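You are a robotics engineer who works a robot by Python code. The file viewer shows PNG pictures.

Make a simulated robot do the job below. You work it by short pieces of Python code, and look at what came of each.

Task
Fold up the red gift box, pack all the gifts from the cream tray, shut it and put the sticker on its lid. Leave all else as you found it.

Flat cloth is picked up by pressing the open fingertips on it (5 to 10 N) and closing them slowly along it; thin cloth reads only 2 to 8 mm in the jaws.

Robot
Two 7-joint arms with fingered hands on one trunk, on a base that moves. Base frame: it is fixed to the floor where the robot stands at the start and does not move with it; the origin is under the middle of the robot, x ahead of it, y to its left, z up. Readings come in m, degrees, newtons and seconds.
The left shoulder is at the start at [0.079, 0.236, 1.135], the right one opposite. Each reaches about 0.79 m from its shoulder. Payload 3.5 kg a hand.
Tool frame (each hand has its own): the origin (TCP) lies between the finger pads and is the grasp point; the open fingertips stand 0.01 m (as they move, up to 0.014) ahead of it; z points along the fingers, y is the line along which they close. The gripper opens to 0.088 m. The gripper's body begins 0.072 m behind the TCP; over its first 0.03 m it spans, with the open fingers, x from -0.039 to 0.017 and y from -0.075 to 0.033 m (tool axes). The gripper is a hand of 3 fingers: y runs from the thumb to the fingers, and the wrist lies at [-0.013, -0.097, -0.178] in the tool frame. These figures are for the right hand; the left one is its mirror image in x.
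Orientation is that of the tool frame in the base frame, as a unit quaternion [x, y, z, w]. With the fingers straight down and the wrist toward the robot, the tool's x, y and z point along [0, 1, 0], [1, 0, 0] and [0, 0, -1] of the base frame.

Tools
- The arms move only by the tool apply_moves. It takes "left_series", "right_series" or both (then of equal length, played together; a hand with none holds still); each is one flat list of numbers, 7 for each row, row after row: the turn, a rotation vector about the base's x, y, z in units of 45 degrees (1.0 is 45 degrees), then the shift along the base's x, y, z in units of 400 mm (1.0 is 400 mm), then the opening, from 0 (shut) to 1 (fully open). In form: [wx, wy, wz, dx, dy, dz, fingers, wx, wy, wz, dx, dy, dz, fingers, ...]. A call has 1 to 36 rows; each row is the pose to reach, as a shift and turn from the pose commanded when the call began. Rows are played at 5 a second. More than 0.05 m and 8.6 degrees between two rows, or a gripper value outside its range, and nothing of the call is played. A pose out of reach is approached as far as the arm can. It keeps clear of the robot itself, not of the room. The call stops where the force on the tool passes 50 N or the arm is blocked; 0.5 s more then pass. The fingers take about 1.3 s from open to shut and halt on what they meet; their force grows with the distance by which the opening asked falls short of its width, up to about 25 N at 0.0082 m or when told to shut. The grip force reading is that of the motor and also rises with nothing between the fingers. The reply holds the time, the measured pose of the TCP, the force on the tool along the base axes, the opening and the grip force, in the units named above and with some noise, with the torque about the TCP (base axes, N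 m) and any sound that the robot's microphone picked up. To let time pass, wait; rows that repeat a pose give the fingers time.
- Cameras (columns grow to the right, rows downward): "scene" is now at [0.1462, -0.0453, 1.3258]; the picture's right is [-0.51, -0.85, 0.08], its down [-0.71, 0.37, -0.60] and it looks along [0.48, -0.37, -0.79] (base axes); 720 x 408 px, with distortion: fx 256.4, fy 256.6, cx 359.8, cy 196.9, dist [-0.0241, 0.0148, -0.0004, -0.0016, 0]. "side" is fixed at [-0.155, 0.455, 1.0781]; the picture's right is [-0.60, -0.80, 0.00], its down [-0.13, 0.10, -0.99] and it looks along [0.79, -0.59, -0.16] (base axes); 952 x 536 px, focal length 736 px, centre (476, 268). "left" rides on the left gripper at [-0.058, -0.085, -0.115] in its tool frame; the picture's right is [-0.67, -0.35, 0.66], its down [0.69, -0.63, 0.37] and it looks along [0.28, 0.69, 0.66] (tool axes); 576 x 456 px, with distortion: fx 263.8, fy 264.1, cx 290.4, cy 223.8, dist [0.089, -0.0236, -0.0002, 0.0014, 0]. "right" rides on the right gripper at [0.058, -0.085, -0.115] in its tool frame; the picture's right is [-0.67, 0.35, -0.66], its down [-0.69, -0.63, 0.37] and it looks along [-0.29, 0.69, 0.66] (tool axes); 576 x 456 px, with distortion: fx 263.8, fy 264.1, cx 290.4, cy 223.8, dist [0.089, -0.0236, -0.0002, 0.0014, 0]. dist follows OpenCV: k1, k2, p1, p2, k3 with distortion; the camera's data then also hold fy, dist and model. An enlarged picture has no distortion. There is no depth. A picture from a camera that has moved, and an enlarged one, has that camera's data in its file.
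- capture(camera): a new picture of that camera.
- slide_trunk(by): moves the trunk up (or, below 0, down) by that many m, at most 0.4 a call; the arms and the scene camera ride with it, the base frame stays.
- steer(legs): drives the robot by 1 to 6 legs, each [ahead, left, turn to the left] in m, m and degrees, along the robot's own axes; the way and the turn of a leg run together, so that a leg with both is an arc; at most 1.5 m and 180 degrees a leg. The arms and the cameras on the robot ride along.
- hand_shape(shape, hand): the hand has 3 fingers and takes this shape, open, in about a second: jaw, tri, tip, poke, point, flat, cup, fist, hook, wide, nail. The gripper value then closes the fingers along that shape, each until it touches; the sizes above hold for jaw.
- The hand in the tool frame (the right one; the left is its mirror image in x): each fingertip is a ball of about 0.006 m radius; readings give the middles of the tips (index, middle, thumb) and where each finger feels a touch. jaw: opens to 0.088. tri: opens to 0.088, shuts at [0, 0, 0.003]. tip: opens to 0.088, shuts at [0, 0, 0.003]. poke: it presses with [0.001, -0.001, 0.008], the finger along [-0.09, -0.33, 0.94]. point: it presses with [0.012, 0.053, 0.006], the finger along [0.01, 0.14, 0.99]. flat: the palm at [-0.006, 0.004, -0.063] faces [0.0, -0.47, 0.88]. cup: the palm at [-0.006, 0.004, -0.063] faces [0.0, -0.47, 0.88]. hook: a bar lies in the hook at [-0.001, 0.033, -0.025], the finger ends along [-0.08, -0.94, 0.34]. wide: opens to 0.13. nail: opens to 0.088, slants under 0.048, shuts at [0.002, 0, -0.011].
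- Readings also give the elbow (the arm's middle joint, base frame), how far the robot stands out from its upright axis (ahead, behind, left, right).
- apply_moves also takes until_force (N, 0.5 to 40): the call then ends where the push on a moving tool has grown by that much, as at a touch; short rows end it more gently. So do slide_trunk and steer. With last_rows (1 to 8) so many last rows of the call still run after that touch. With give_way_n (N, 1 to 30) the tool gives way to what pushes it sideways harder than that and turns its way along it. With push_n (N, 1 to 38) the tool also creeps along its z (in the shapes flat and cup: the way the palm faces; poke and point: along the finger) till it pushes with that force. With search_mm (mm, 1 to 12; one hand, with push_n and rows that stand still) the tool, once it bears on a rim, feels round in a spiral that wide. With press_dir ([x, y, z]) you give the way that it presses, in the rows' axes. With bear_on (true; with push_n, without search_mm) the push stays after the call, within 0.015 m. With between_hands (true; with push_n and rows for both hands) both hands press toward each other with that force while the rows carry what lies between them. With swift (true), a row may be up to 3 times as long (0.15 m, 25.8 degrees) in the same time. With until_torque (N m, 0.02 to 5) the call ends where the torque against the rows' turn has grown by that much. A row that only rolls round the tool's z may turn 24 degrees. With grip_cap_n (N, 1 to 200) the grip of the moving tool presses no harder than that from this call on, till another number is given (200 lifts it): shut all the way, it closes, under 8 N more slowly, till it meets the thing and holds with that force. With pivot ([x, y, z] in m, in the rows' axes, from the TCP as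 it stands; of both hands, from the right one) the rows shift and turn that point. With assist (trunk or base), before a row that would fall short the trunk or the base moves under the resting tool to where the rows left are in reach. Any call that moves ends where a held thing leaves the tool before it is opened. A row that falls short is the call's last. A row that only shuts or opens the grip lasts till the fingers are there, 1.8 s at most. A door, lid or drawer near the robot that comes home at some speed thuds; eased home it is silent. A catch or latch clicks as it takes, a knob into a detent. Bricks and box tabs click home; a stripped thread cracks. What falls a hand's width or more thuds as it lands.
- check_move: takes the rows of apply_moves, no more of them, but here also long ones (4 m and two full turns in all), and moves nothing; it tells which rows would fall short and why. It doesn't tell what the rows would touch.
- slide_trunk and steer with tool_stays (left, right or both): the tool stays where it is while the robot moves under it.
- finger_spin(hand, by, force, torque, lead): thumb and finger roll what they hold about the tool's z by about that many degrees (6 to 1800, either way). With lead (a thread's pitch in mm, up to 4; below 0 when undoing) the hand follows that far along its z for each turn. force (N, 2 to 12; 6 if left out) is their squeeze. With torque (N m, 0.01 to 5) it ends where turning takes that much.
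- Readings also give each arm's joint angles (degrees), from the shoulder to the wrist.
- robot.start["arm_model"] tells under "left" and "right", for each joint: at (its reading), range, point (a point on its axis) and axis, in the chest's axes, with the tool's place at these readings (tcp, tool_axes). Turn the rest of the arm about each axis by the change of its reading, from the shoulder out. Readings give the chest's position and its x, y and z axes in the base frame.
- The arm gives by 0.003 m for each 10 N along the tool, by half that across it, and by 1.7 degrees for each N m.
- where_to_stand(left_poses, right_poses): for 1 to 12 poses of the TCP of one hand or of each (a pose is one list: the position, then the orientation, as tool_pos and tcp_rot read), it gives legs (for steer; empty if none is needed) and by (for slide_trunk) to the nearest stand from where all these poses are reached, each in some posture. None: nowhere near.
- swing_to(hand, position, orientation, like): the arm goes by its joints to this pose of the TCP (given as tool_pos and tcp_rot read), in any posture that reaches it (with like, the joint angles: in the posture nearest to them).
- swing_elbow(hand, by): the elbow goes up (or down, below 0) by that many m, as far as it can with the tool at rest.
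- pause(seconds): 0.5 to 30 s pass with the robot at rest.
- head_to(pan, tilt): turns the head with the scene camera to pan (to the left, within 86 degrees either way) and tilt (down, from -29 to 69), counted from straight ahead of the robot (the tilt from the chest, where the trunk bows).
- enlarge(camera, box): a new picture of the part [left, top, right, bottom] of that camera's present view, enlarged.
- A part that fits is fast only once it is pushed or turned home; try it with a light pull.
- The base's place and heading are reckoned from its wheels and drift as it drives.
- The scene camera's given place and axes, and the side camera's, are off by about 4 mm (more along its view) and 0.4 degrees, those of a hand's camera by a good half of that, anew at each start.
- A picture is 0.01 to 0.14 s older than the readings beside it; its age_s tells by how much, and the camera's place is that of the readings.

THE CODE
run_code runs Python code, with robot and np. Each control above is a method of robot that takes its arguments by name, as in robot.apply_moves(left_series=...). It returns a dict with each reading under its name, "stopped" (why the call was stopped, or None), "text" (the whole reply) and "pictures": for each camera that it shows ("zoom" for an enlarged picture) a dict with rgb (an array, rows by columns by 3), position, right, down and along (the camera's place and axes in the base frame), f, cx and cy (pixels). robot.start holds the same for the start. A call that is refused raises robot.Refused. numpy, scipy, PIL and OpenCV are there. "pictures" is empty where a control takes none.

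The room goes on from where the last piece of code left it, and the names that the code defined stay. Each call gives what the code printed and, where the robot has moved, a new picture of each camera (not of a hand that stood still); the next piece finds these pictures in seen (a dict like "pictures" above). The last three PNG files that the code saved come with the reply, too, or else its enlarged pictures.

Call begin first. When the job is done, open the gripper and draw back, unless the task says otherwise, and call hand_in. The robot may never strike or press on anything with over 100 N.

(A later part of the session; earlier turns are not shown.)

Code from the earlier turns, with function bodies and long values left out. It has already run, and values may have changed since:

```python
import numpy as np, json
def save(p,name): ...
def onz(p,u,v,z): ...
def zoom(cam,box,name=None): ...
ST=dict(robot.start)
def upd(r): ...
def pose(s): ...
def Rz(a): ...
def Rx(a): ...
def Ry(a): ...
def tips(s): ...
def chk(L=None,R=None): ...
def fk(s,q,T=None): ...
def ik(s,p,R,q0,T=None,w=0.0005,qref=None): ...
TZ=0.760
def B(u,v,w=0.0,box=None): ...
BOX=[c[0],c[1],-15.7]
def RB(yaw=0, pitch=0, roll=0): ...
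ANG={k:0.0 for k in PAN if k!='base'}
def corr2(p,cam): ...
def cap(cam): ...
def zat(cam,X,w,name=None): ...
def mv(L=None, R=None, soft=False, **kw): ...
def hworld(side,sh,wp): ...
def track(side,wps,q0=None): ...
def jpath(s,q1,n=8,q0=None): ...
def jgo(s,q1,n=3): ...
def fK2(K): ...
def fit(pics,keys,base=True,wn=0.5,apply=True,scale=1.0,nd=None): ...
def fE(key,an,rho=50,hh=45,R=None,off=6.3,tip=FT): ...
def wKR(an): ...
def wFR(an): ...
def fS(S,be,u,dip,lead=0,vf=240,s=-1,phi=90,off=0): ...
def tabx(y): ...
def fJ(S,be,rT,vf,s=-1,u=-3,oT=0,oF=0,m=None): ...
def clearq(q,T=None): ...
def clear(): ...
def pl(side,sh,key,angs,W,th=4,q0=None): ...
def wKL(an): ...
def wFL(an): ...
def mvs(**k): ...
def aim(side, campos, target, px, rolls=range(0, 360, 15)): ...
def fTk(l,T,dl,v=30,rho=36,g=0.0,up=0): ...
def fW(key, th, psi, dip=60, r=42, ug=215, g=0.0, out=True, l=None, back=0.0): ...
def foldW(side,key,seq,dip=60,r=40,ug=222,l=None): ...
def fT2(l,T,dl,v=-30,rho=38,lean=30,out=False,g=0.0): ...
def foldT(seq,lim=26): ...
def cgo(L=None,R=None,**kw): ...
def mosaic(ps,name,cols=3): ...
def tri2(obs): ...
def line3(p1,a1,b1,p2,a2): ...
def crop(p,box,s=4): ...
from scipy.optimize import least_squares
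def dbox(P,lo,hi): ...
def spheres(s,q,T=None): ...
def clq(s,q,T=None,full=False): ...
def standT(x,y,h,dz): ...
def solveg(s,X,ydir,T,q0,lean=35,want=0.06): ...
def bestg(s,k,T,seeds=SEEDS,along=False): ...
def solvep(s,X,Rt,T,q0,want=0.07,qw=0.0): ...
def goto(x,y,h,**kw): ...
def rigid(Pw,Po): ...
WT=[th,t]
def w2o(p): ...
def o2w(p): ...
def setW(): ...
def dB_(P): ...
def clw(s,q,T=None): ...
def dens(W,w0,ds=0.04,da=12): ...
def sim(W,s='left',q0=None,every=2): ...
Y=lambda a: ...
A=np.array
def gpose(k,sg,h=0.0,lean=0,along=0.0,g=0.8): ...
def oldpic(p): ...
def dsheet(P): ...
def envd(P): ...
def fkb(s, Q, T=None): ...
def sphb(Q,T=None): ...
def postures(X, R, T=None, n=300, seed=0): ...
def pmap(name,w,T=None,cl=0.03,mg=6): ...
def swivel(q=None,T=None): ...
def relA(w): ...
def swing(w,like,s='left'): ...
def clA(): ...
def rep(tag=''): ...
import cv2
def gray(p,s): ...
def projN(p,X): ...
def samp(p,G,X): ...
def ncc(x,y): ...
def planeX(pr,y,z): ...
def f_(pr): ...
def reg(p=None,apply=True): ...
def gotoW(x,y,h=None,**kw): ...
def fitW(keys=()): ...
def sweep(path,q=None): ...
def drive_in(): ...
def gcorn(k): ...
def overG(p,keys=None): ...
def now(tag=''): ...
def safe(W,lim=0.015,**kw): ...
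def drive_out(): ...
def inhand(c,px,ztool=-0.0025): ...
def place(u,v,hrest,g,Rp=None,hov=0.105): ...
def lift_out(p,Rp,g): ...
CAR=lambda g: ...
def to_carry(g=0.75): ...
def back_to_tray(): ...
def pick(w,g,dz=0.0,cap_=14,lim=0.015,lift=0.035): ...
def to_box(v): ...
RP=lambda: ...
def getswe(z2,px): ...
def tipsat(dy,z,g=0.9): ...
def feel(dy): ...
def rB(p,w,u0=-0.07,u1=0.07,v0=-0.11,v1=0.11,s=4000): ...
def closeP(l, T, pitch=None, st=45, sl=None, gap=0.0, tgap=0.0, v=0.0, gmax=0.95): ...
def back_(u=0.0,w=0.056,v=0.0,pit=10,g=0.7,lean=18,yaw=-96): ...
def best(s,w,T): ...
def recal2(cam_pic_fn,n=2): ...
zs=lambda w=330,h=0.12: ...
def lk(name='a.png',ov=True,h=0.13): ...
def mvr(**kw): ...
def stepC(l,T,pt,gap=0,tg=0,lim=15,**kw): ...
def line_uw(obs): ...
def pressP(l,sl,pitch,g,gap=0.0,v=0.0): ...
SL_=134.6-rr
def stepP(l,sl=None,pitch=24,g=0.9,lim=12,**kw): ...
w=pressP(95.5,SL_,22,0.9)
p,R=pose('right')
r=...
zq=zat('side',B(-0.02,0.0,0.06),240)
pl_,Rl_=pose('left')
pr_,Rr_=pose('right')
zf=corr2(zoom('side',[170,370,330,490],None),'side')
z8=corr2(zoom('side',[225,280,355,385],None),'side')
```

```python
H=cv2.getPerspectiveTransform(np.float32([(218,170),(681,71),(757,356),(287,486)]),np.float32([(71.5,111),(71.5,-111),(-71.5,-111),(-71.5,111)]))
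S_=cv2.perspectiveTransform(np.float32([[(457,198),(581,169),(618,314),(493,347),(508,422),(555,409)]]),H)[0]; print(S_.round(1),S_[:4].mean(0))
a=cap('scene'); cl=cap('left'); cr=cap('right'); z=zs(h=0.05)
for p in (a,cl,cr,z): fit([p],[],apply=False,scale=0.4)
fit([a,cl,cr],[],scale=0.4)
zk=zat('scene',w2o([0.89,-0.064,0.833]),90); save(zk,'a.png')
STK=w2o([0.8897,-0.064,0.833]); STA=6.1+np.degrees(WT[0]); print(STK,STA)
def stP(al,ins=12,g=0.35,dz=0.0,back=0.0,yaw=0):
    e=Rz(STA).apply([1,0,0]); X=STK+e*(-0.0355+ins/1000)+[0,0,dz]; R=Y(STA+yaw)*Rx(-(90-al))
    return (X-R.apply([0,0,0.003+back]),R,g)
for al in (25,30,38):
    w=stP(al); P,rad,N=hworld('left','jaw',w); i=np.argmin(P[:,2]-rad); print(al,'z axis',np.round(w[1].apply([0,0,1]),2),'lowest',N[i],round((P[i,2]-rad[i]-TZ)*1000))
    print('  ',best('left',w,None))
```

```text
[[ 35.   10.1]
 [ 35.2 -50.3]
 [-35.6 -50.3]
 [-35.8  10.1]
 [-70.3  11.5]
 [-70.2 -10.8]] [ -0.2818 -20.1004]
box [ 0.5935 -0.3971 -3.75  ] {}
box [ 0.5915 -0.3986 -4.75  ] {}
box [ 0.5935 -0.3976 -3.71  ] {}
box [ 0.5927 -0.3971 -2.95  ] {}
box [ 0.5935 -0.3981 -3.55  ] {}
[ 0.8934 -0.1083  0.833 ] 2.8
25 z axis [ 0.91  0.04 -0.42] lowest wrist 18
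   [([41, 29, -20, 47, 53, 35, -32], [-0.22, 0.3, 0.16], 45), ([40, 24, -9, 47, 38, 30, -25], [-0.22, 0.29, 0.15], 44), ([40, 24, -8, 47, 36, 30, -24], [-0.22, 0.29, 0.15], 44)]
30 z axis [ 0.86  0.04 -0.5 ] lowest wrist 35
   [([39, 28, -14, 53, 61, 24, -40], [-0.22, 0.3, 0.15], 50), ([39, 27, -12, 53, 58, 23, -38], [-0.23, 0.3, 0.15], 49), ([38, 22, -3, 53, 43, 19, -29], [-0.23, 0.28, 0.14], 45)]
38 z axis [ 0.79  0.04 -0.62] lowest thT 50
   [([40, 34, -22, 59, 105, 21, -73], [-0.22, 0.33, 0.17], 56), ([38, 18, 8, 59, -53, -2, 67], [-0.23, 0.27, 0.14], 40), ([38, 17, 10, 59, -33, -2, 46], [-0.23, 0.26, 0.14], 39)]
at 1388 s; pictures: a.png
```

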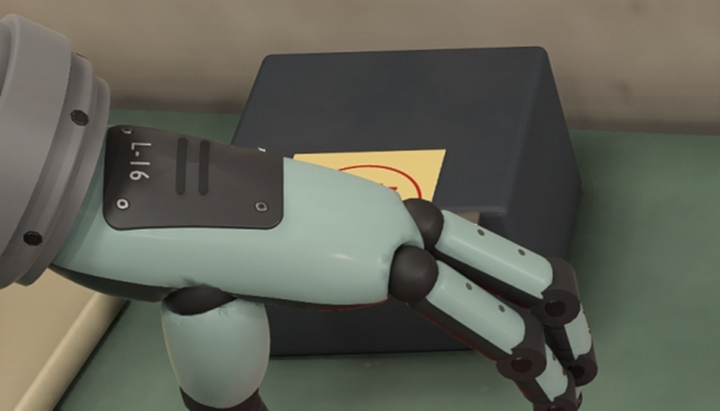

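```python
eS=Rz(STA).apply([1,0,0])
view=(STK-eS*0.085+[0,0,0.06],Y(STA)*Rx(-25),0.4)
w=stP(30); pre=(w[0]-eS*0.05+[0,0,0.004],w[1],0.35)
D=dens([view,pre,w],tuple(pose('left')[:2])+(0.4,),0.03,10); tr=track('left',D)
for x,t in zip(D,tr):
    q=A(t[0],float); print(np.round(o2w(x[0]),3),t,'%.3f %s %s'%clw('left',q),'elb',np.round(o2w(fk('left',q)[2][3]),2))
chk(L=[view,pre,w])
```

```text
[ 0.687 -0.169  0.925] ([64, 76, -61, 94, -73, 47, 122], np.float64(0.0)) 0.067 lid fing elb [0.38 0.08 1.12]
[ 0.704 -0.156  0.92 ] ([63, 77, -62, 95, -77, 38, 135], np.float64(0.0)) 0.081 lid fing elb [0.37 0.08 1.12]
[ 0.721 -0.142  0.916] ([64, 78, -64, 96, -86, 29, 153], np.float64(0.0)) 0.096 lid fing elb [0.37 0.08 1.13]
[ 0.738 -0.128  0.911] ([102, 77, -120, 96, -63, -1, 166], np.float64(0.002)) 0.106 sheet fore elb [0.4  0.05 1.22]
[ 0.755 -0.114  0.907] ([112, 70, -138, 95, -38, -16, 163], np.float64(0.001)) 0.108 sheet fore elb [0.42 0.02 1.24]
[ 0.772 -0.101  0.902] ([114, 65, -144, 94, -21, -26, 162], np.float64(0.0)) 0.112 lid cam elb [0.44 0.   1.25]
[ 0.788 -0.087  0.898] ([112, 61, -144, 92, -4, -33, 158], np.float64(0.0)) 0.098 lid cam elb [ 0.45 -0.01  1.24]
[ 0.805 -0.073  0.893] ([111, 58, -144, 88, 10, -39, 158], np.float64(0.0)) 0.097 lid cam elb [ 0.46 -0.02  1.23]
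[ 0.807 -0.073  0.879] ([103, 58, -139, 88, 3, -53, 166], np.float64(0.0)) 0.095 lid cam elb [ 0.47 -0.02  1.2 ]
[ 0.81  -0.073  0.866] ([93, 59, -129, 86, -2, -64, 169], np.float64(0.0)) 0.092 lid cam elb [ 0.46 -0.    1.16]
[ 0.812 -0.072  0.852] ([79, 59, -114, 81, -12, -72, 169], np.float64(0.0)) 0.071 table cam elb [0.45 0.01 1.11]
[ 0.814 -0.072  0.838] ([64, 55, -97, 73, -25, -75, 169], np.float64(0.0)) 0.027 table cam elb [0.43 0.01 1.04]
[ 0.839 -0.069  0.836] ([64, 51, -94, 64, -30, -69, 169], np.float64(0.0)) 0.029 table cam elb [ 0.44 -0.    1.03]
[ 0.864 -0.067  0.834] ([62, 47, -88, 54, -37, -61, 169], np.float64(0.0)) 0.026 table cam elb [ 0.44 -0.02  1.02]
left hand would fall short: row 6, 7, 8, 9 (row 6: joint 5, 7 at its end (1 is at the shoulder); short by 0.028 m and 14.0 degrees; another posture of the arm reaches the last pose; with assist the robot looks for a place from which the rows are in reach)
left fingertips at the last pose, as now bent (base frame): [[0.89, -0.114, 0.864], [0.888, -0.1, 0.865], [0.851, -0.111, 0.801]]
at 1388 s; pictures: scene, side
```

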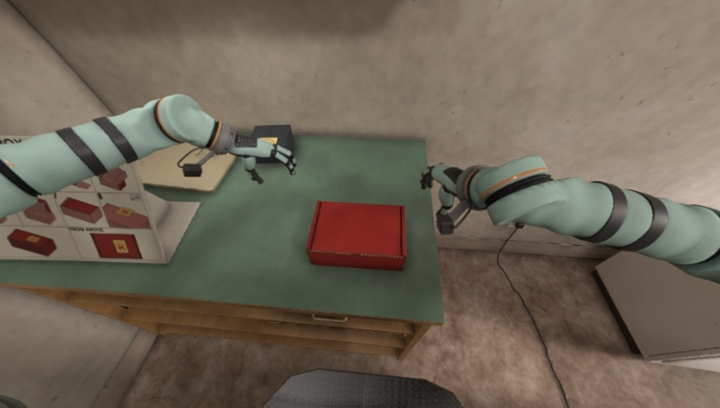

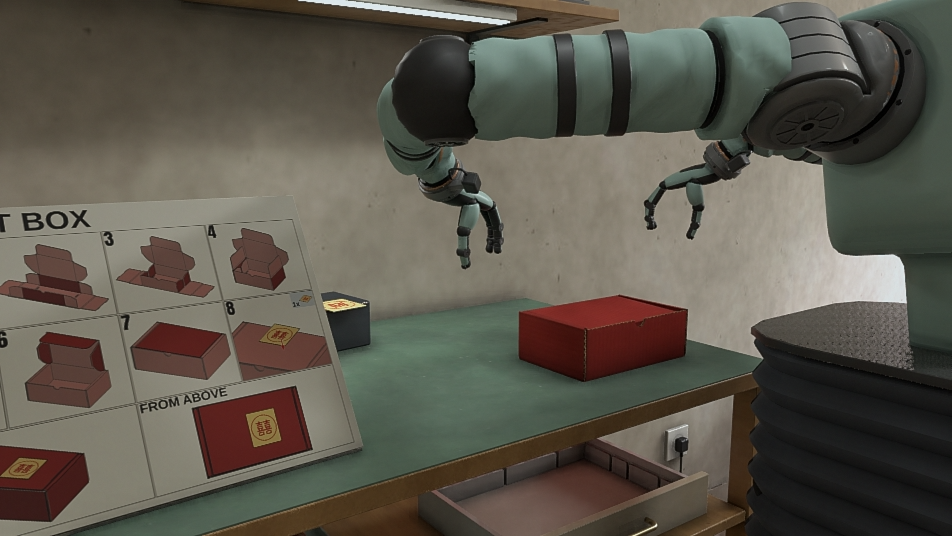

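```python
print(ST['left_joint angles'])
high=(w2o([0.70,-0.12,1.02]),Y(STA)*Rx(-45),0.4)
q1,e=ik('left',high[0],high[1],[55,45,-50,90,125,60,-20],w=0.003); print(np.round(q1),e)
W1=[(w2o([0.66,-0.15,1.03]),pose('left')[1],0.4)]
q0_=A(track('left',dens(W1,tuple(pose('left')[:2])+(0.4,),0.03,10))[-1][0],float); print(q0_)
for q,p,R,el in jpath('left',q1,10,q0=q0_):
    print(np.round(q).astype(int).tolist(),np.round(o2w(p),2),'z',np.round(R.apply([0,0,1]),1),'elb',np.round(o2w(el),2),'%.3f %s %s'%clw('left',q))
D=dens([view,pre,w],high,0.03,10); tr=track('left',D,q1)
for x,t in zip(D,tr):
    q=A(t[0],float); print(np.round(o2w(x[0]),3),t,'%.3f %s %s'%clw('left',q),'elb',np.round(o2w(fk('left',q)[2][3]),2))
```

```text
[66.0, 75.3, -60.6, 93.4, -71.1, 56.4, 111.6]
[ 65.  86. -69. 129. 153.  77. -99.] 0.0004782890727072677
[ 74.  83. -57.  93. -69.  70. 110.]
[73, 83, -58, 97, -47, 71, 89] [ 0.62 -0.2   1.06] z [-0.  -0.4 -0.9] elb [0.37 0.09 1.17] 0.109 lid fing
[72, 84, -59, 100, -25, 71, 68] [ 0.59 -0.24  1.1 ] z [-0.  -0.7 -0.7] elb [0.36 0.09 1.17] 0.141 lid palm
[71, 84, -61, 104, -2, 72, 47] [ 0.57 -0.26  1.16] z [-0.  -0.9 -0.4] elb [0.36 0.09 1.17] 0.158 lid palm
[71, 84, -62, 107, 20, 73, 26] [ 0.58 -0.26  1.21] z [ 0.1 -1.  -0.1] elb [0.36 0.09 1.17] 0.172 sheet fore
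[70, 84, -63, 111, 42, 74, 6] [ 0.6  -0.25  1.25] z [ 0.3 -1.   0.2] elb [0.36 0.09 1.16] 0.173 lid cam
[69, 85, -64, 115, 64, 74, -15] [ 0.64 -0.22  1.26] z [ 0.5 -0.8  0.3] elb [0.35 0.09 1.16] 0.159 shelf fing
[68, 85, -65, 118, 87, 75, -36] [ 0.68 -0.19  1.24] z [ 0.8 -0.6  0.2] elb [0.35 0.09 1.16] 0.135 shelf fing
[67, 85, -67, 122, 109, 76, -57] [ 0.72 -0.15  1.18] z [ 0.9 -0.3 -0. ] elb [0.35 0.1  1.16] 0.123 lid cam
[66, 86, -68, 126, 131, 77, -78] [ 0.72 -0.13  1.11] z [ 0.9 -0.1 -0.4] elb [0.35 0.1  1.16] 0.102 lid cam
[65, 86, -69, 129, 153, 77, -99] [ 0.7  -0.12  1.02] z [ 0.7  0.  -0.7] elb [0.35 0.1  1.16] 0.100 lid cam
[ 0.718 -0.112  0.999] ([65, 84, -70, 124, 158, 72, -98], np.float64(0.0)) 0.090 lid cam elb [0.35 0.09 1.15]
[ 0.735 -0.104  0.978] ([75, 83, -82, 118, 161, 67, -92], np.float64(0.001)) 0.081 lid cam elb [0.37 0.09 1.16]
[ 0.753 -0.097  0.956] ([107, 76, -125, 111, 161, 61, -68], np.float64(0.004)) 0.080 lid cam elb [0.4  0.04 1.23]
[ 0.77  -0.089  0.935] ([117, 65, -144, 104, 161, 55, -49], np.float64(0.024)) 0.081 lid cam elb [ 0.44 -0.    1.26]
[ 0.788 -0.081  0.914] ([113, 62, -144, 97, 161, 48, -43], np.float64(0.075)) 0.090 lid cam elb [ 0.45 -0.01  1.24]
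[ 0.805 -0.073  0.893] ([110, 59, -144, 88, 161, 40, -36], np.float64(0.114)) 0.103 lid cam elb [ 0.46 -0.02  1.23]
[ 0.807 -0.073  0.879] ([106, 56, -143, 88, 155, 53, -38], np.float64(0.0)) 0.091 lid cam elb [ 0.47 -0.03  1.21]
[ 0.81  -0.073  0.866] ([100, 53, -143, 86, 145, 68, -37], np.float64(0.0)) 0.093 lid cam elb [ 0.48 -0.03  1.18]
[ 0.812 -0.072  0.852] ([93, 49, -143, 81, 137, 81, -37], np.float64(0.0)) 0.064 table cam elb [ 0.48 -0.04  1.14]
[ 0.814 -0.072  0.838] ([87, 43, -143, 72, 131, 93, -38], np.float64(0.0)) 0.032 table cam elb [ 0.49 -0.06  1.1 ]
[ 0.839 -0.069  0.836] ([84, 41, -141, 63, 133, 85, -34], np.float64(0.0)) 0.024 table cam elb [ 0.49 -0.06  1.08]
[ 0.864 -0.067  0.834] ([82, 38, -139, 53, 136, 77, -29], np.float64(0.0)) 0.029 table cam elb [ 0.49 -0.08  1.07]
at 1388 s; pictures: none, as the robot has not moved
```

```python
high=(w2o([0.72,-0.11,0.98]),Y(STA)*Rx(-62),0.4)
q1,e=ik('left',high[0],high[1],[40,55,-35,110,115,70,-70],w=0.004); q1,e=ik('left',high[0],high[1],q1); print(np.round(q1),e)
for q,p,R,el in jpath('left',q1,10,q0=q0_):
    print(np.round(q).astype(int).tolist(),np.round(o2w(p),2),'z',np.round(R.apply([0,0,1]),1),'elb',np.round(o2w(el),2),'%.3f %s %s'%clw('left',q))
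view=(STK-eS*0.11+[0,0,0.065],w[1],0.4)
D=dens([view,pre,w],high,0.03,10); tr=track('left',D,q1)
for x,t in zip(D,tr):
    q=A(t[0],float); print(np.round(o2w(x[0]),3),t,'%.3f %s %s'%clw('left',q),'elb',np.round(o2w(fk('left',q)[2][3]),2))
```

```text
[ 34.  68. -44. 117. 120.  71. -95.] 3.547552130178491e-09
[70, 82, -56, 95, -50, 70, 89] [ 0.63 -0.2   1.04] z [ 0.  -0.4 -0.9] elb [0.37 0.08 1.16] 0.095 lid fing
[66, 80, -54, 98, -31, 70, 69] [ 0.6  -0.24  1.07] z [ 0.  -0.7 -0.7] elb [0.37 0.09 1.15] 0.110 lid fing
[62, 79, -53, 100, -12, 70, 48] [ 0.59 -0.26  1.1 ] z [ 0.  -0.9 -0.5] elb [0.37 0.09 1.13] 0.118 lid palm
[58, 77, -52, 103, 7, 70, 28] [ 0.59 -0.27  1.14] z [ 0.1 -1.  -0.2] elb [0.37 0.09 1.12] 0.125 lid palm
[54, 76, -50, 105, 25, 70, 7] [ 0.61 -0.25  1.17] z [ 0.3 -1.   0.1] elb [0.36 0.09 1.1 ] 0.131 lid palm
[50, 74, -49, 108, 44, 70, -13] [ 0.65 -0.23  1.18] z [ 0.5 -0.8  0.2] elb [0.36 0.09 1.08] 0.114 lid cam
[46, 73, -48, 110, 63, 70, -34] [ 0.68 -0.19  1.16] z [ 0.8 -0.6  0.3] elb [0.35 0.09 1.07] 0.096 lid cam
[42, 71, -47, 113, 82, 70, -54] [ 0.71 -0.16  1.12] z [ 0.9 -0.3  0.1] elb [0.34 0.09 1.06] 0.082 lid cam
[38, 70, -45, 115, 101, 70, -75] [ 0.73 -0.13  1.06] z [ 1.  -0.1 -0.2] elb [0.33 0.09 1.04] 0.069 lid cam
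[34, 68, -44, 117, 120, 71, -95] [ 0.72 -0.11  0.98] z [ 0.9  0.  -0.5] elb [0.32 0.09 1.03] 0.069 lid cam
[ 0.735 -0.101  0.96 ] ([34, 66, -45, 112, 119, 67, -91], np.float64(0.0)) 0.068 lid cam elb [0.33 0.08 1.02]
[ 0.75  -0.093  0.939] ([35, 64, -46, 106, 117, 63, -87], np.float64(0.0)) 0.071 lid cam elb [0.33 0.07 1.01]
[ 0.765 -0.084  0.918] ([35, 62, -47, 99, 115, 60, -82], np.float64(0.0)) 0.086 lid cam elb [0.34 0.07 1.  ]
[ 0.78  -0.076  0.898] ([37, 59, -48, 93, 112, 56, -77], np.float64(0.0)) 0.085 lid cam elb [0.35 0.06 0.99]
[ 0.792 -0.074  0.878] ([38, 56, -49, 86, 109, 54, -72], np.float64(0.0)) 0.074 table cam elb [0.35 0.05 0.98]
[ 0.803 -0.073  0.858] ([39, 53, -51, 80, 105, 53, -67], np.float64(0.0)) 0.051 table cam elb [0.36 0.03 0.97]
[ 0.814 -0.072  0.838] ([41, 49, -52, 72, 100, 52, -61], np.float64(0.0)) 0.034 table cam elb [0.37 0.02 0.97]
[ 0.839 -0.069  0.836] ([45, 46, -54, 64, 98, 49, -55], np.float64(0.0)) 0.030 table cam elb [ 0.39 -0.    0.97]
[ 0.864 -0.067  0.834] ([49, 43, -56, 53, 95, 46, -48], np.float64(0.0)) 0.023 table cam elb [ 0.41 -0.02  0.97]
at 1388 s; pictures: none, as the robot has not moved
```

```python
cgo(L=W1,quiet=True); print(ST['left_joint angles'])
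zk=zat('scene',STK,90); zk2=zat('side',STK,110)
jgo('left',q1,n=4); now('swung')
cgo(L=[view],quiet=True); now('view')
zv=zat('left',STK,200); save(zk,'a.png'); save(zk2,'b.png'); save(zv,'c.png')
```

```text
[73.4, 83.7, -56.9, 93.7, -68.8, 69.6, 109.8]
[ 63.  80. -54. 100. -22.  70.  58.] -> [ 63.  80. -53. 100. -22.  70.  59.]
[ 54.  76. -50. 106.  26.  70.   7.] -> [ 52.  76. -48. 106.  25.  69.   8.]
[ 44.  72. -47. 111.  73.  70. -44.] -> [ 47.  74. -52. 112.  73.  74. -45.]
[ 34.  68. -44. 117. 120.  71. -95.] -> [ 34.  69. -44. 118. 119.  71. -94.]
swung [34, 69, -44, 118, 119, 71, -94] sw 95 0.073 lid cam tcpW [ 0.7202 -0.1101  0.9788] F [-0.6, 0.2, 0.0] op 0.0351 gf 0.1
view [36, 60, -48, 94, 114, 57, -78] sw 97 0.089 lid cam tcpW [ 0.7796 -0.0757  0.8982] F [0.6, -0.4, 0.4] op 0.0351 gf 0.0
at 1397 s; pictures: scene, left, side, a.png, b.png, c.png
```

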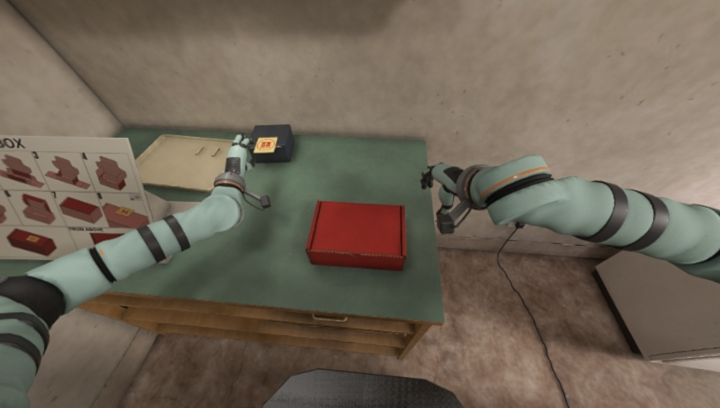

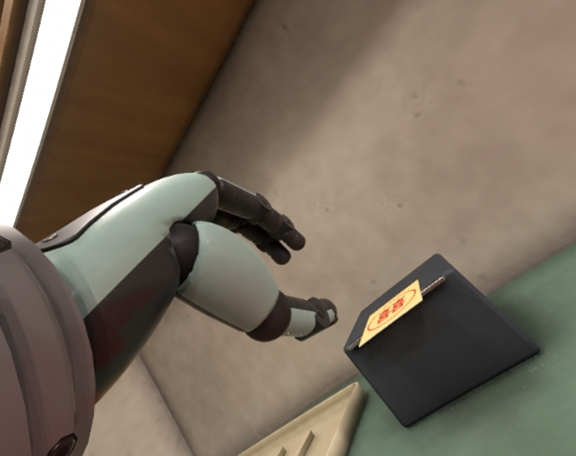

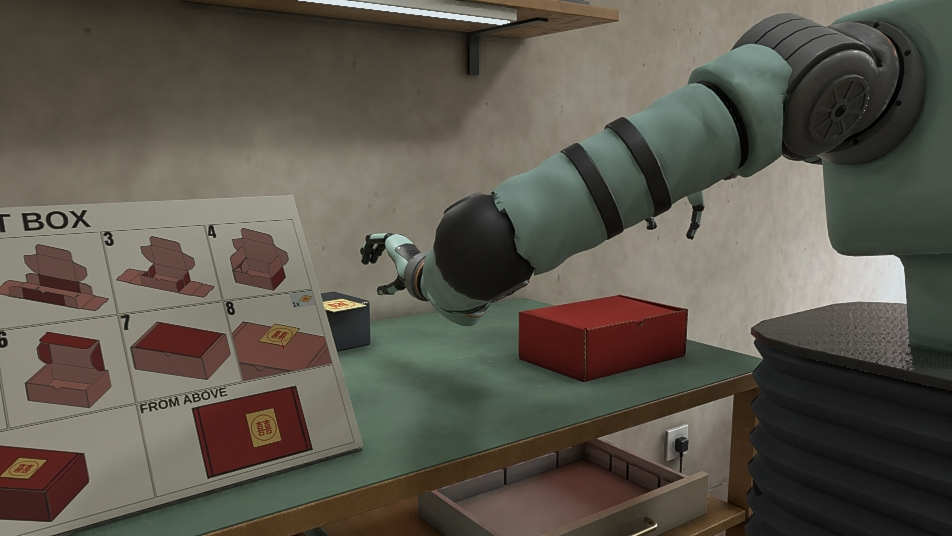

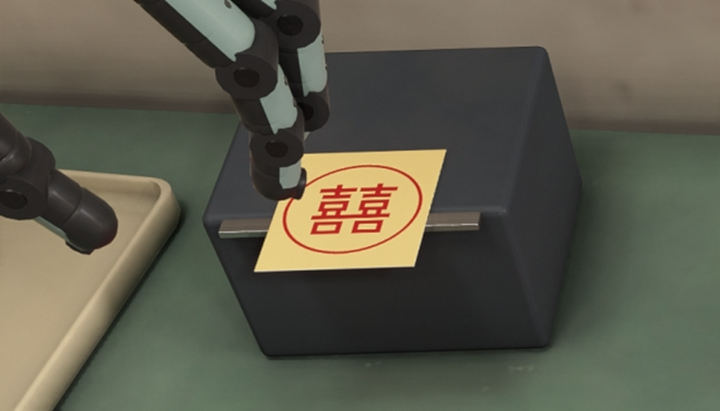

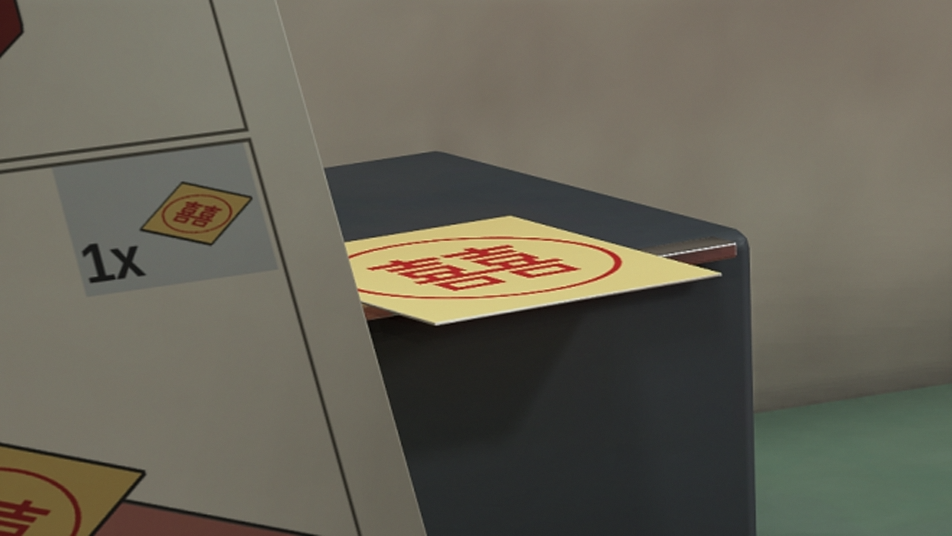

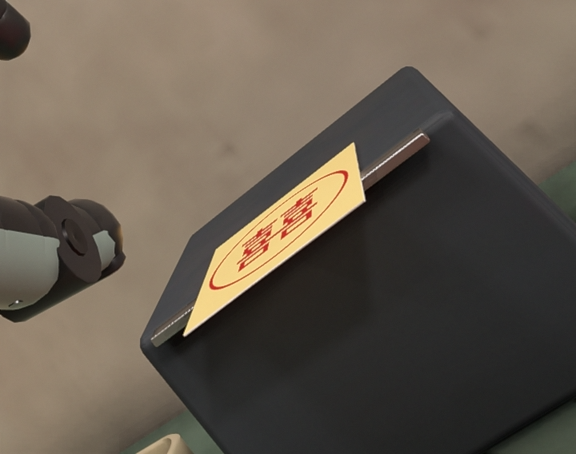

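```python
LC={'FL':(-1,1),'FR':(-1,-1),'BR':(1,-1),'BL':(1,1)}
def stc(x,k,L=0.0708,W=0.0604):
    R=Rz(x[3])*Ry(x[4] if len(x)>4 else 0)*Rx(x[5] if len(x)>5 else 0); return A(x[:3])+R.apply([LC[k][0]*L/2,LC[k][1]*W/2,0])
def fitS(obs,x0):
    def f(x): return np.concatenate([(projN(p,stc(x,k)[None])[0]-A(uv))/p['f']*np.linalg.norm(A(p['position'])-x[:3])*1000*wt for p,wt,o in obs for k,uv in o.items()])
    o=least_squares(f,A(x0,float),x_scale=[0.001]*3+[1]*(len(x0)-3)); print(np.round(o.x,4),'res mm',np.round(o.fun,1)); return o.x
oS=(zk,1,{'FL':(254,272),'FR':(414,266),'BR':(447,149)}); oD=(zk2,1,{'FL':(436,324),'FR':(721,274),'BR':(510,216)}); oL=(zv,1,{'FL':(185,335),'FR':(365,201),'BR':(355,142),'BL':(215,250)})
x0=list(STK)+[STA]
xs=fitS([oL],x0); fitS([oS],x0); xa=fitS([oS,oL],x0); fitS([oS,oL,oD],x0)
for p,uv in ((zk,(219,234)),(zk,(480,225)),(zv,(152,338)),(zv,(424,134))):
    X=onz(p,uv[0],uv[1],xa[2]-0.0005); print(np.round(Rz(-xa[3]).apply(X-xa[:3])*1000,1))
```

```text
[ 0.8913 -0.105   0.8361  2.5272] res mm [-0.1  0.3  0.  -0.2 -0.4  0.1  0.5 -0.1]
[ 0.8897 -0.1068  0.8352  2.5282] res mm [ 0.  -0.1  0.1  0.1 -0.1 -0. ]
[ 0.8883 -0.1065  0.8366  2.6759] res mm [-1.2 -0.2 -0.9 -0.1 -1.2 -0.4  0.3  0.5  1.4 -0.9  0.4 -0.5  0.8 -0.2]
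[ 0.8896 -0.1059  0.8355  2.8345] res mm [-1.  -0.3 -0.8 -0.2 -1.3 -0.4  1.   1.3  1.9  0.1  0.6  0.4  1.2  0.5 -0.6 -1.7  0.  -1.5  0.4 -1.5]
[-12.2  48.   -0.5]
[-12.3 -52.   -0.5]
[-9.9 50.  -0.5]
[-13.6 -49.   -0.5]
at 1397 s; pictures: none, as the robot has not moved
```

```python
STK=A([0.8905,-0.1055,0.8354]); STA=2.6; eS=Rz(STA).apply([1,0,0])
w=stP(26,ins=12,g=0.3); pre=(w[0]-eS*0.04+[0,0,0.002],w[1],0.3)
safe([pre],step=0.02); now('pre')
zv=zat('left',STK-eS*0.03,200)
safe([w],step=0.008); now('in')
print(np.round([Rz(-STA).apply(t-STK)*1000 for t in tips('left')],1))
zv2=zat('left',STK-eS*0.02,220); zk2=zat('side',STK-eS*0.03,130); mosaic([zv,zv2],'a.png',2); save(zk2,'b.png')
```

```text
pre [41, 47, -52, 67, 91, 54, -54] sw 99 0.021 table fore tcpW [ 0.821  -0.0689  0.838 ] F [0.3, 0.0, 0.2] op 0.0274 gf 0.0
in [48, 42, -54, 52, 86, 50, -44] sw 99 0.020 table fore tcpW [ 0.8608 -0.0636  0.8372] F [-0.3, -0.7, -0.6] op 0.0274 gf 0.1
[[-14.4  -4.4  18.2]
 [-13.9   9.4  17.2]
 [-32.1   0.1 -17.6]]
at 1400 s; pictures: scene, left, side, a.png, b.png
```

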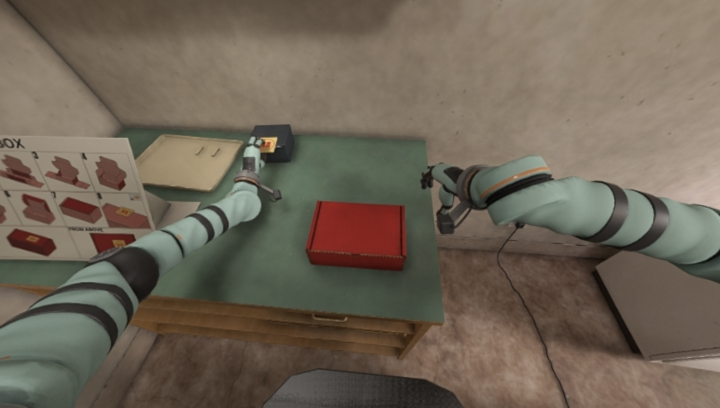

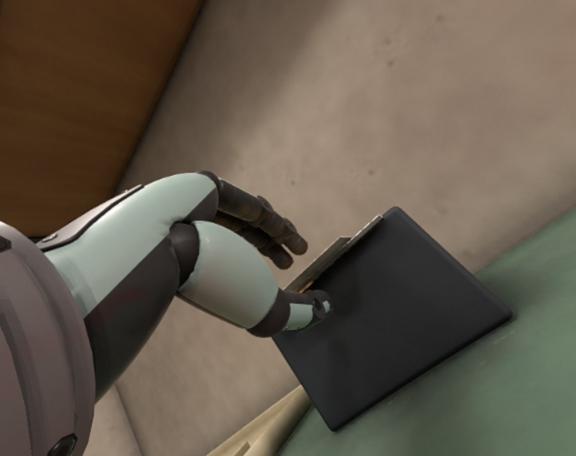

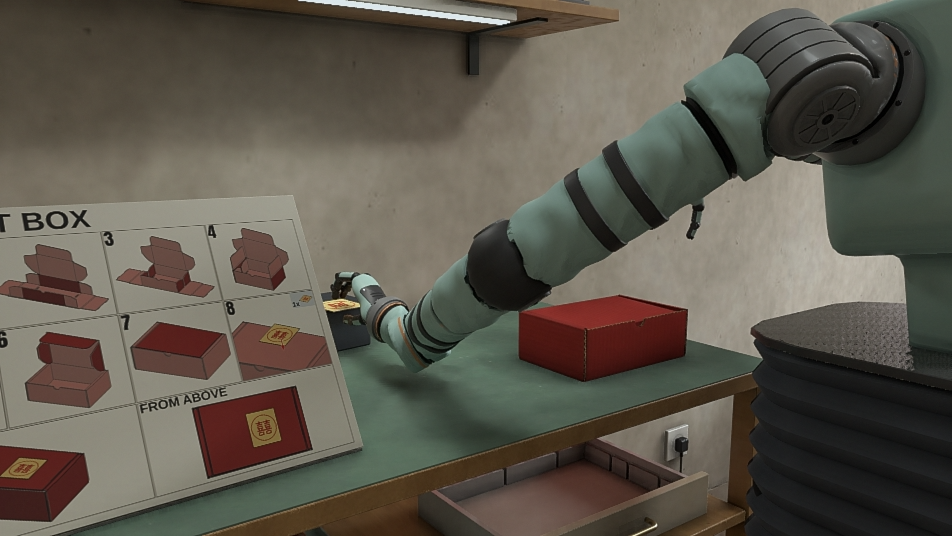

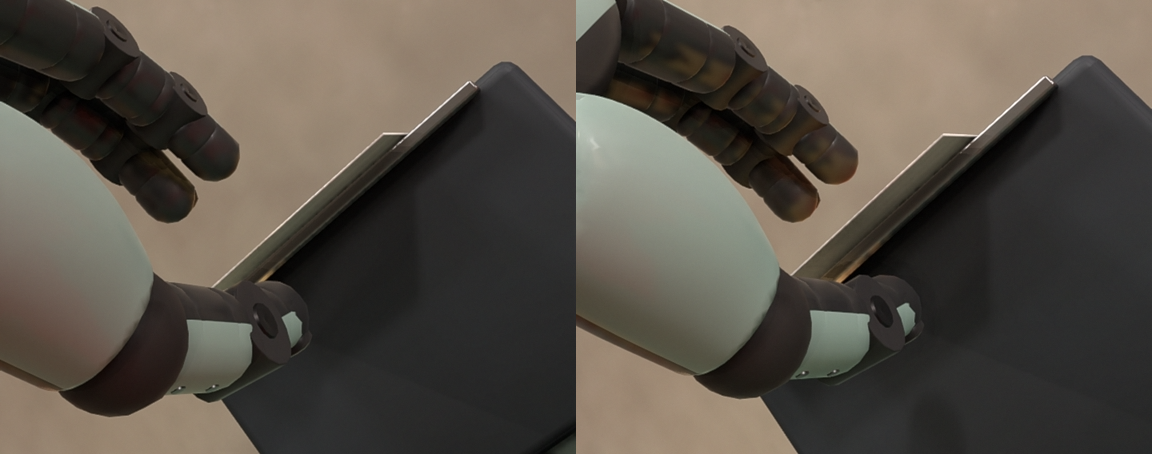

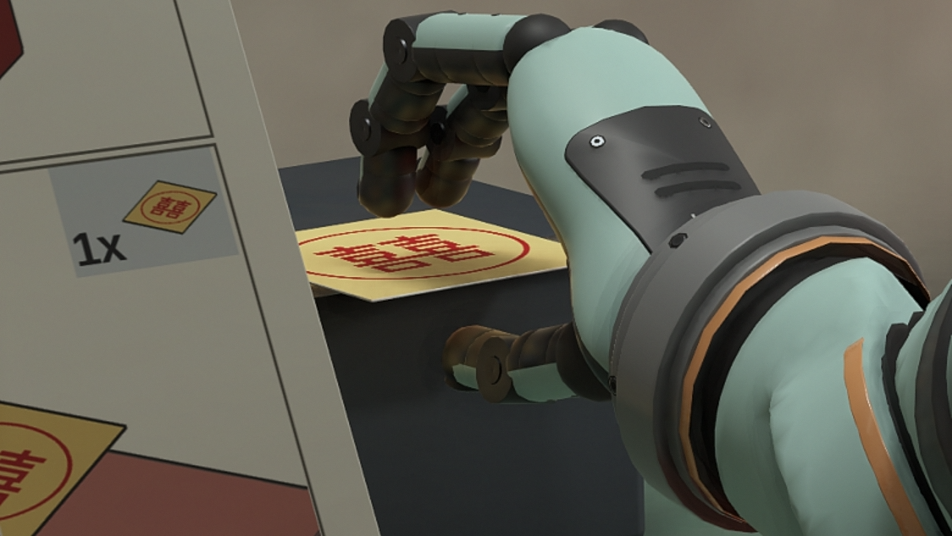

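```python
X=w[0]+eS*0.001
mv(L=[(X,w[1],0.08)],minrows=4,hold=1,quiet=True,grip_cap_n=10); now('near')
print(np.round([Rz(-STA).apply(t-STK)*1000 for t in tips('left')],1))
r=mv(L=[(X,w[1],0.0)],minrows=3,hold=3,quiet=True,grip_cap_n=10); now('shut'); print(r.get('left_touch'),ST['left_moment'])
print(np.round([Rz(-STA).apply(t-STK)*1000 for t in tips('left')],1))
zv2=zat('left',STK-eS*0.02,220); zk2=zat('side',STK-eS*0.03,130); save(zv2,'a.png'); save(zk2,'b.png')
```

```text
near [48, 42, -54, 52, 86, 50, -43] sw 99 0.020 table fore tcpW [ 0.8609 -0.0631  0.8371] F [0.0, -0.3, 0.1] op 0.0079 gf 4.5
[[-21.1  -4.4   6.9]
 [-19.4   9.6   8.4]
 [-26.6  -0.1  -2.5]]
shut [48, 42, -54, 51, 86, 50, -43] sw 99 0.019 table fore tcpW [ 0.8608 -0.0649  0.8356] F [-0.5, 1.2, 1.8] op 0.0046 gf 10.1
[[-0.0047, 0.0034, 0.0043], [0.0107, 0.0035, 0.0048], [0.0, 0.0005, -0.003]] [0.01, -0.03, 0.0]
[[-21.4  -6.6   5. ]
 [-21.9   8.5   5.8]
 [-27.1  -0.5  -3.6]]
at 1406 s; pictures: scene, left, side, a.png, b.png
```

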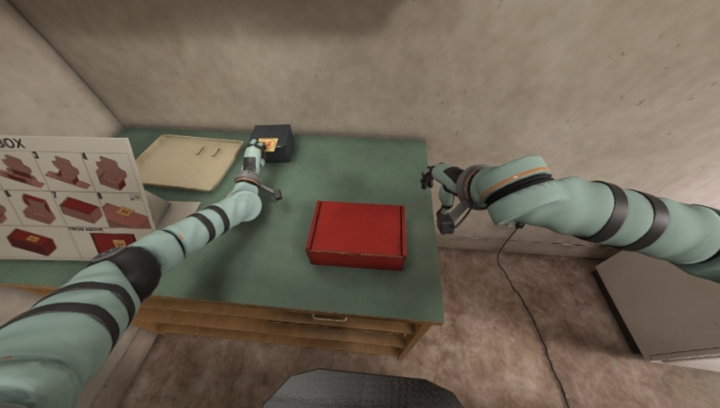

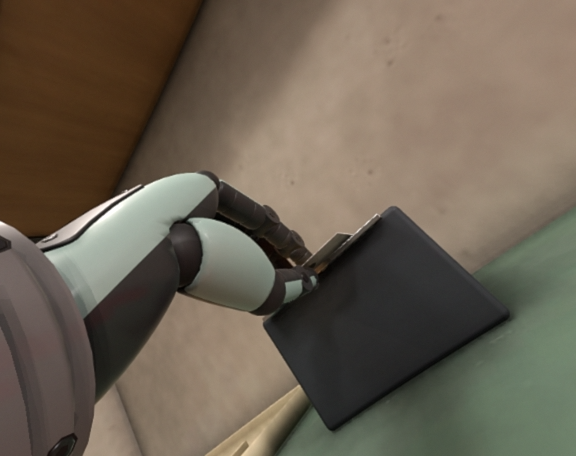

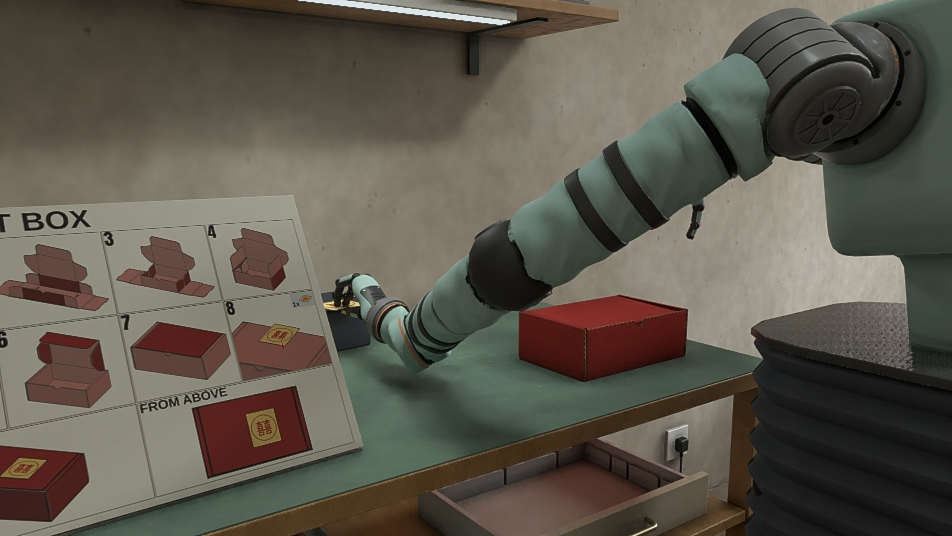

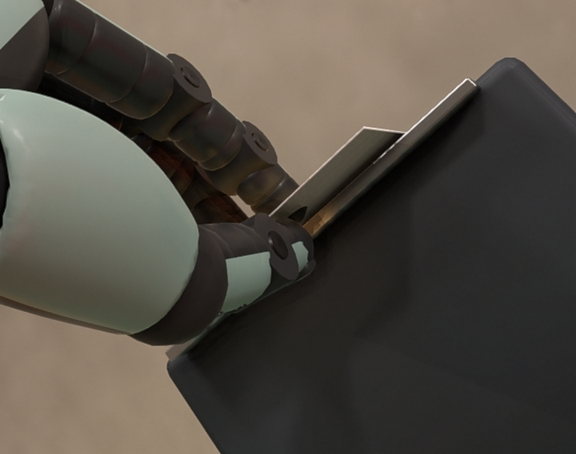

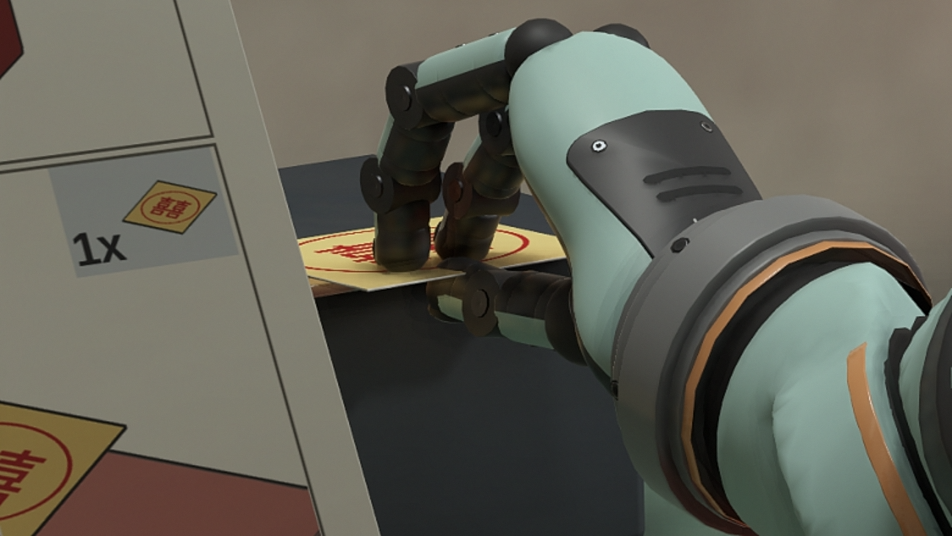

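```python
r=mv(L=[(X,w[1],0.0)],minrows=2,hold=1,quiet=True,grip_cap_n=6); now('ease')
for dz_,dx_ in ((0.003,0.0),(0.007,0.001),(0.012,0.003)):
    r=mv(L=[(X+[0,0,dz_]-eS*dx_,w[1],0.0)],step=0.002,hold=2,quiet=True); print(dz_,ST['left_wrist_force'],ST['left_moment'],ST['left_opening'],ST['left_finger_force'],r.get('left_touch'),r.get('heard'))
    if np.linalg.norm(ST['left_wrist_force'])>5: break
zv2=zat('left',STK-eS*0.02,220); zk2=zat('side',STK-eS*0.03,130); save(zv2,'a.png'); save(zk2,'b.png')
```

```text
ease [48, 42, -54, 51, 86, 50, -44] sw 99 0.020 table fore tcpW [ 0.8615 -0.064   0.8378] F [0.7, 0.2, 0.8] op 0.0043 gf 6.1
0.003 [0.1, -0.8, 0.5] [0.0, -0.02, 0.01] 0.0044 6.1 [[-0.0039, 0.0018, 0.004], [0.0098, 0.0035, 0.0045], [0.0001, -0.0006, -0.0018]] None
0.007 [-0.3, -0.1, 0.8] [0.02, -0.05, -0.01] 0.0045 5.8 [[-0.0037, 0.0024, 0.0044], [0.0099, 0.003, 0.0039], [-0.0006, -0.0001, -0.0004]] None
0.012 [0.1, 1.2, -0.2] [0.01, 0.02, 0.02] 0.0045 5.6 [[-0.004, 0.0026, 0.0041], [0.0107, 0.0024, 0.0041], [-0.0009, 0.0009, 0.0005]] None
at 1410 s; pictures: scene, left, side, a.png, b.png
```

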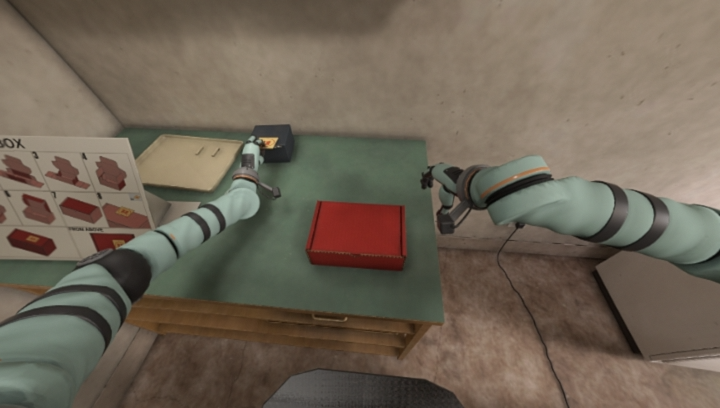

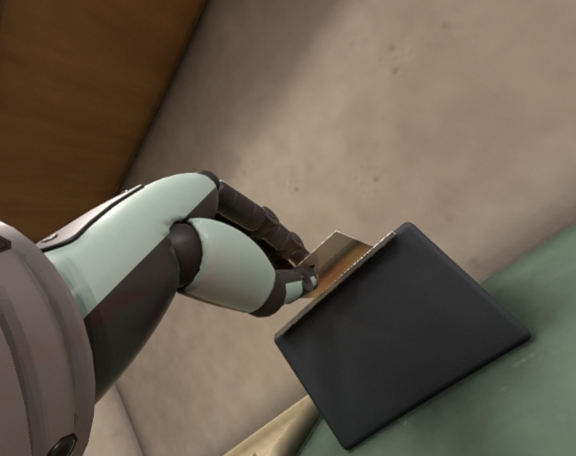

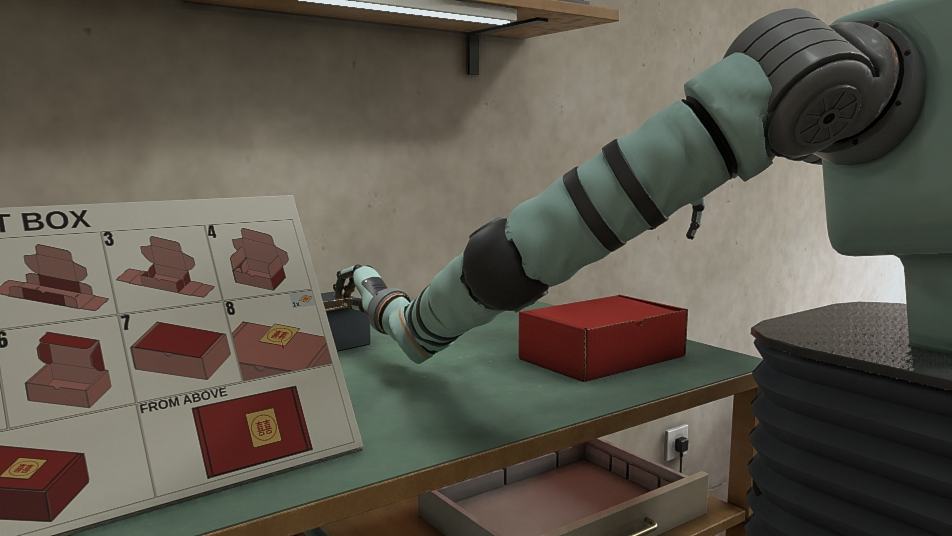

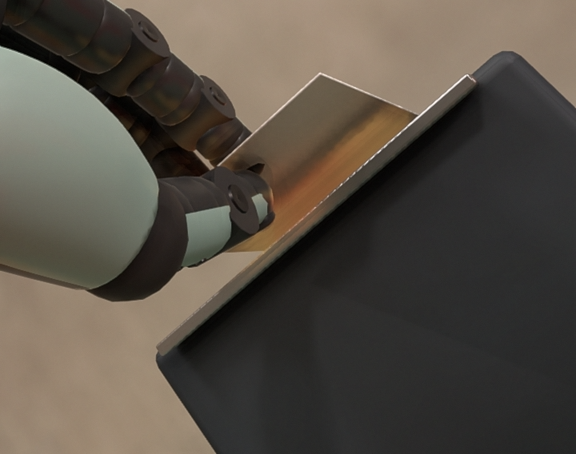

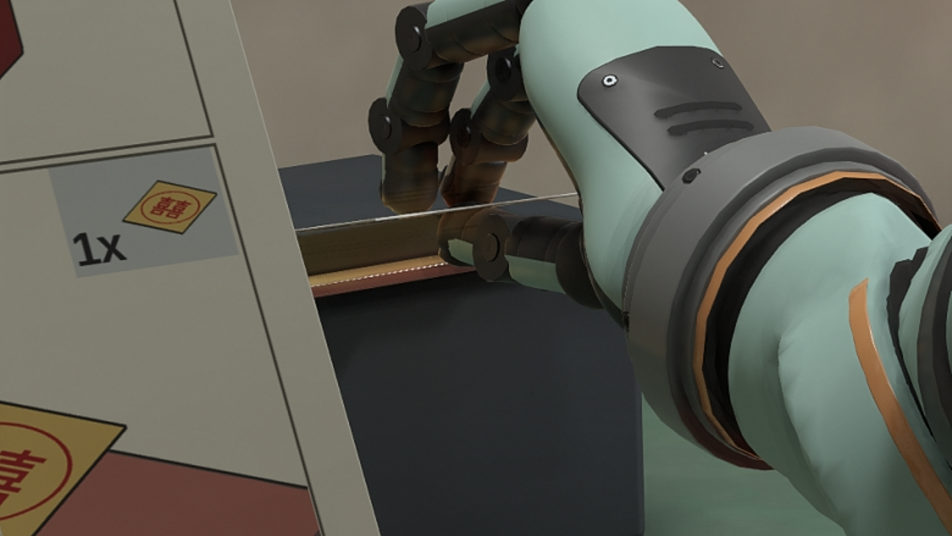

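```python
for dz_,dx_ in ((0.019,0.003),(0.027,0.003),(0.036,0.004)):
    r=mv(L=[(X+[0,0,dz_]-eS*dx_,w[1],0.0)],step=0.003,hold=2,quiet=True); print(dz_,ST['left_wrist_force'],ST['left_moment'],ST['left_opening'],ST['left_finger_force'],r.get('left_touch'),r.get('heard'))
    if np.linalg.norm(ST['left_wrist_force'])>4: break
zv2=zat('left',STK+[0,0,0.015],220); zk2=zat('side',STK-eS*0.02+[0,0,0.02],130); save(zv2,'a.png'); save(zk2,'b.png')
```

```text
0.019 [1.4, 0.0, -0.4] [0.01, -0.01, 0.03] 0.0041 6.2 [[-0.0041, 0.0006, 0.0033], [0.0101, 0.0027, 0.0032], [-0.0015, 0.0013, 0.001]] None
0.027 [-0.1, 0.0, -1.2] [-0.02, 0.01, -0.02] 0.004 5.9 [[-0.0036, 0.0017, 0.0015], [0.0097, 0.0024, 0.0034], [-0.0013, 0.0013, 0.0012]] None
0.036 [0.1, -0.3, 0.3] [0.0, 0.0, 0.04] 0.004 5.5 [[-0.0032, 0.0017, 0.0019], [0.0095, 0.0032, 0.0033], [-0.0013, 0.0005, 0.0025]] None
at 1413 s; pictures: scene, left, side, a.png, b.png
```

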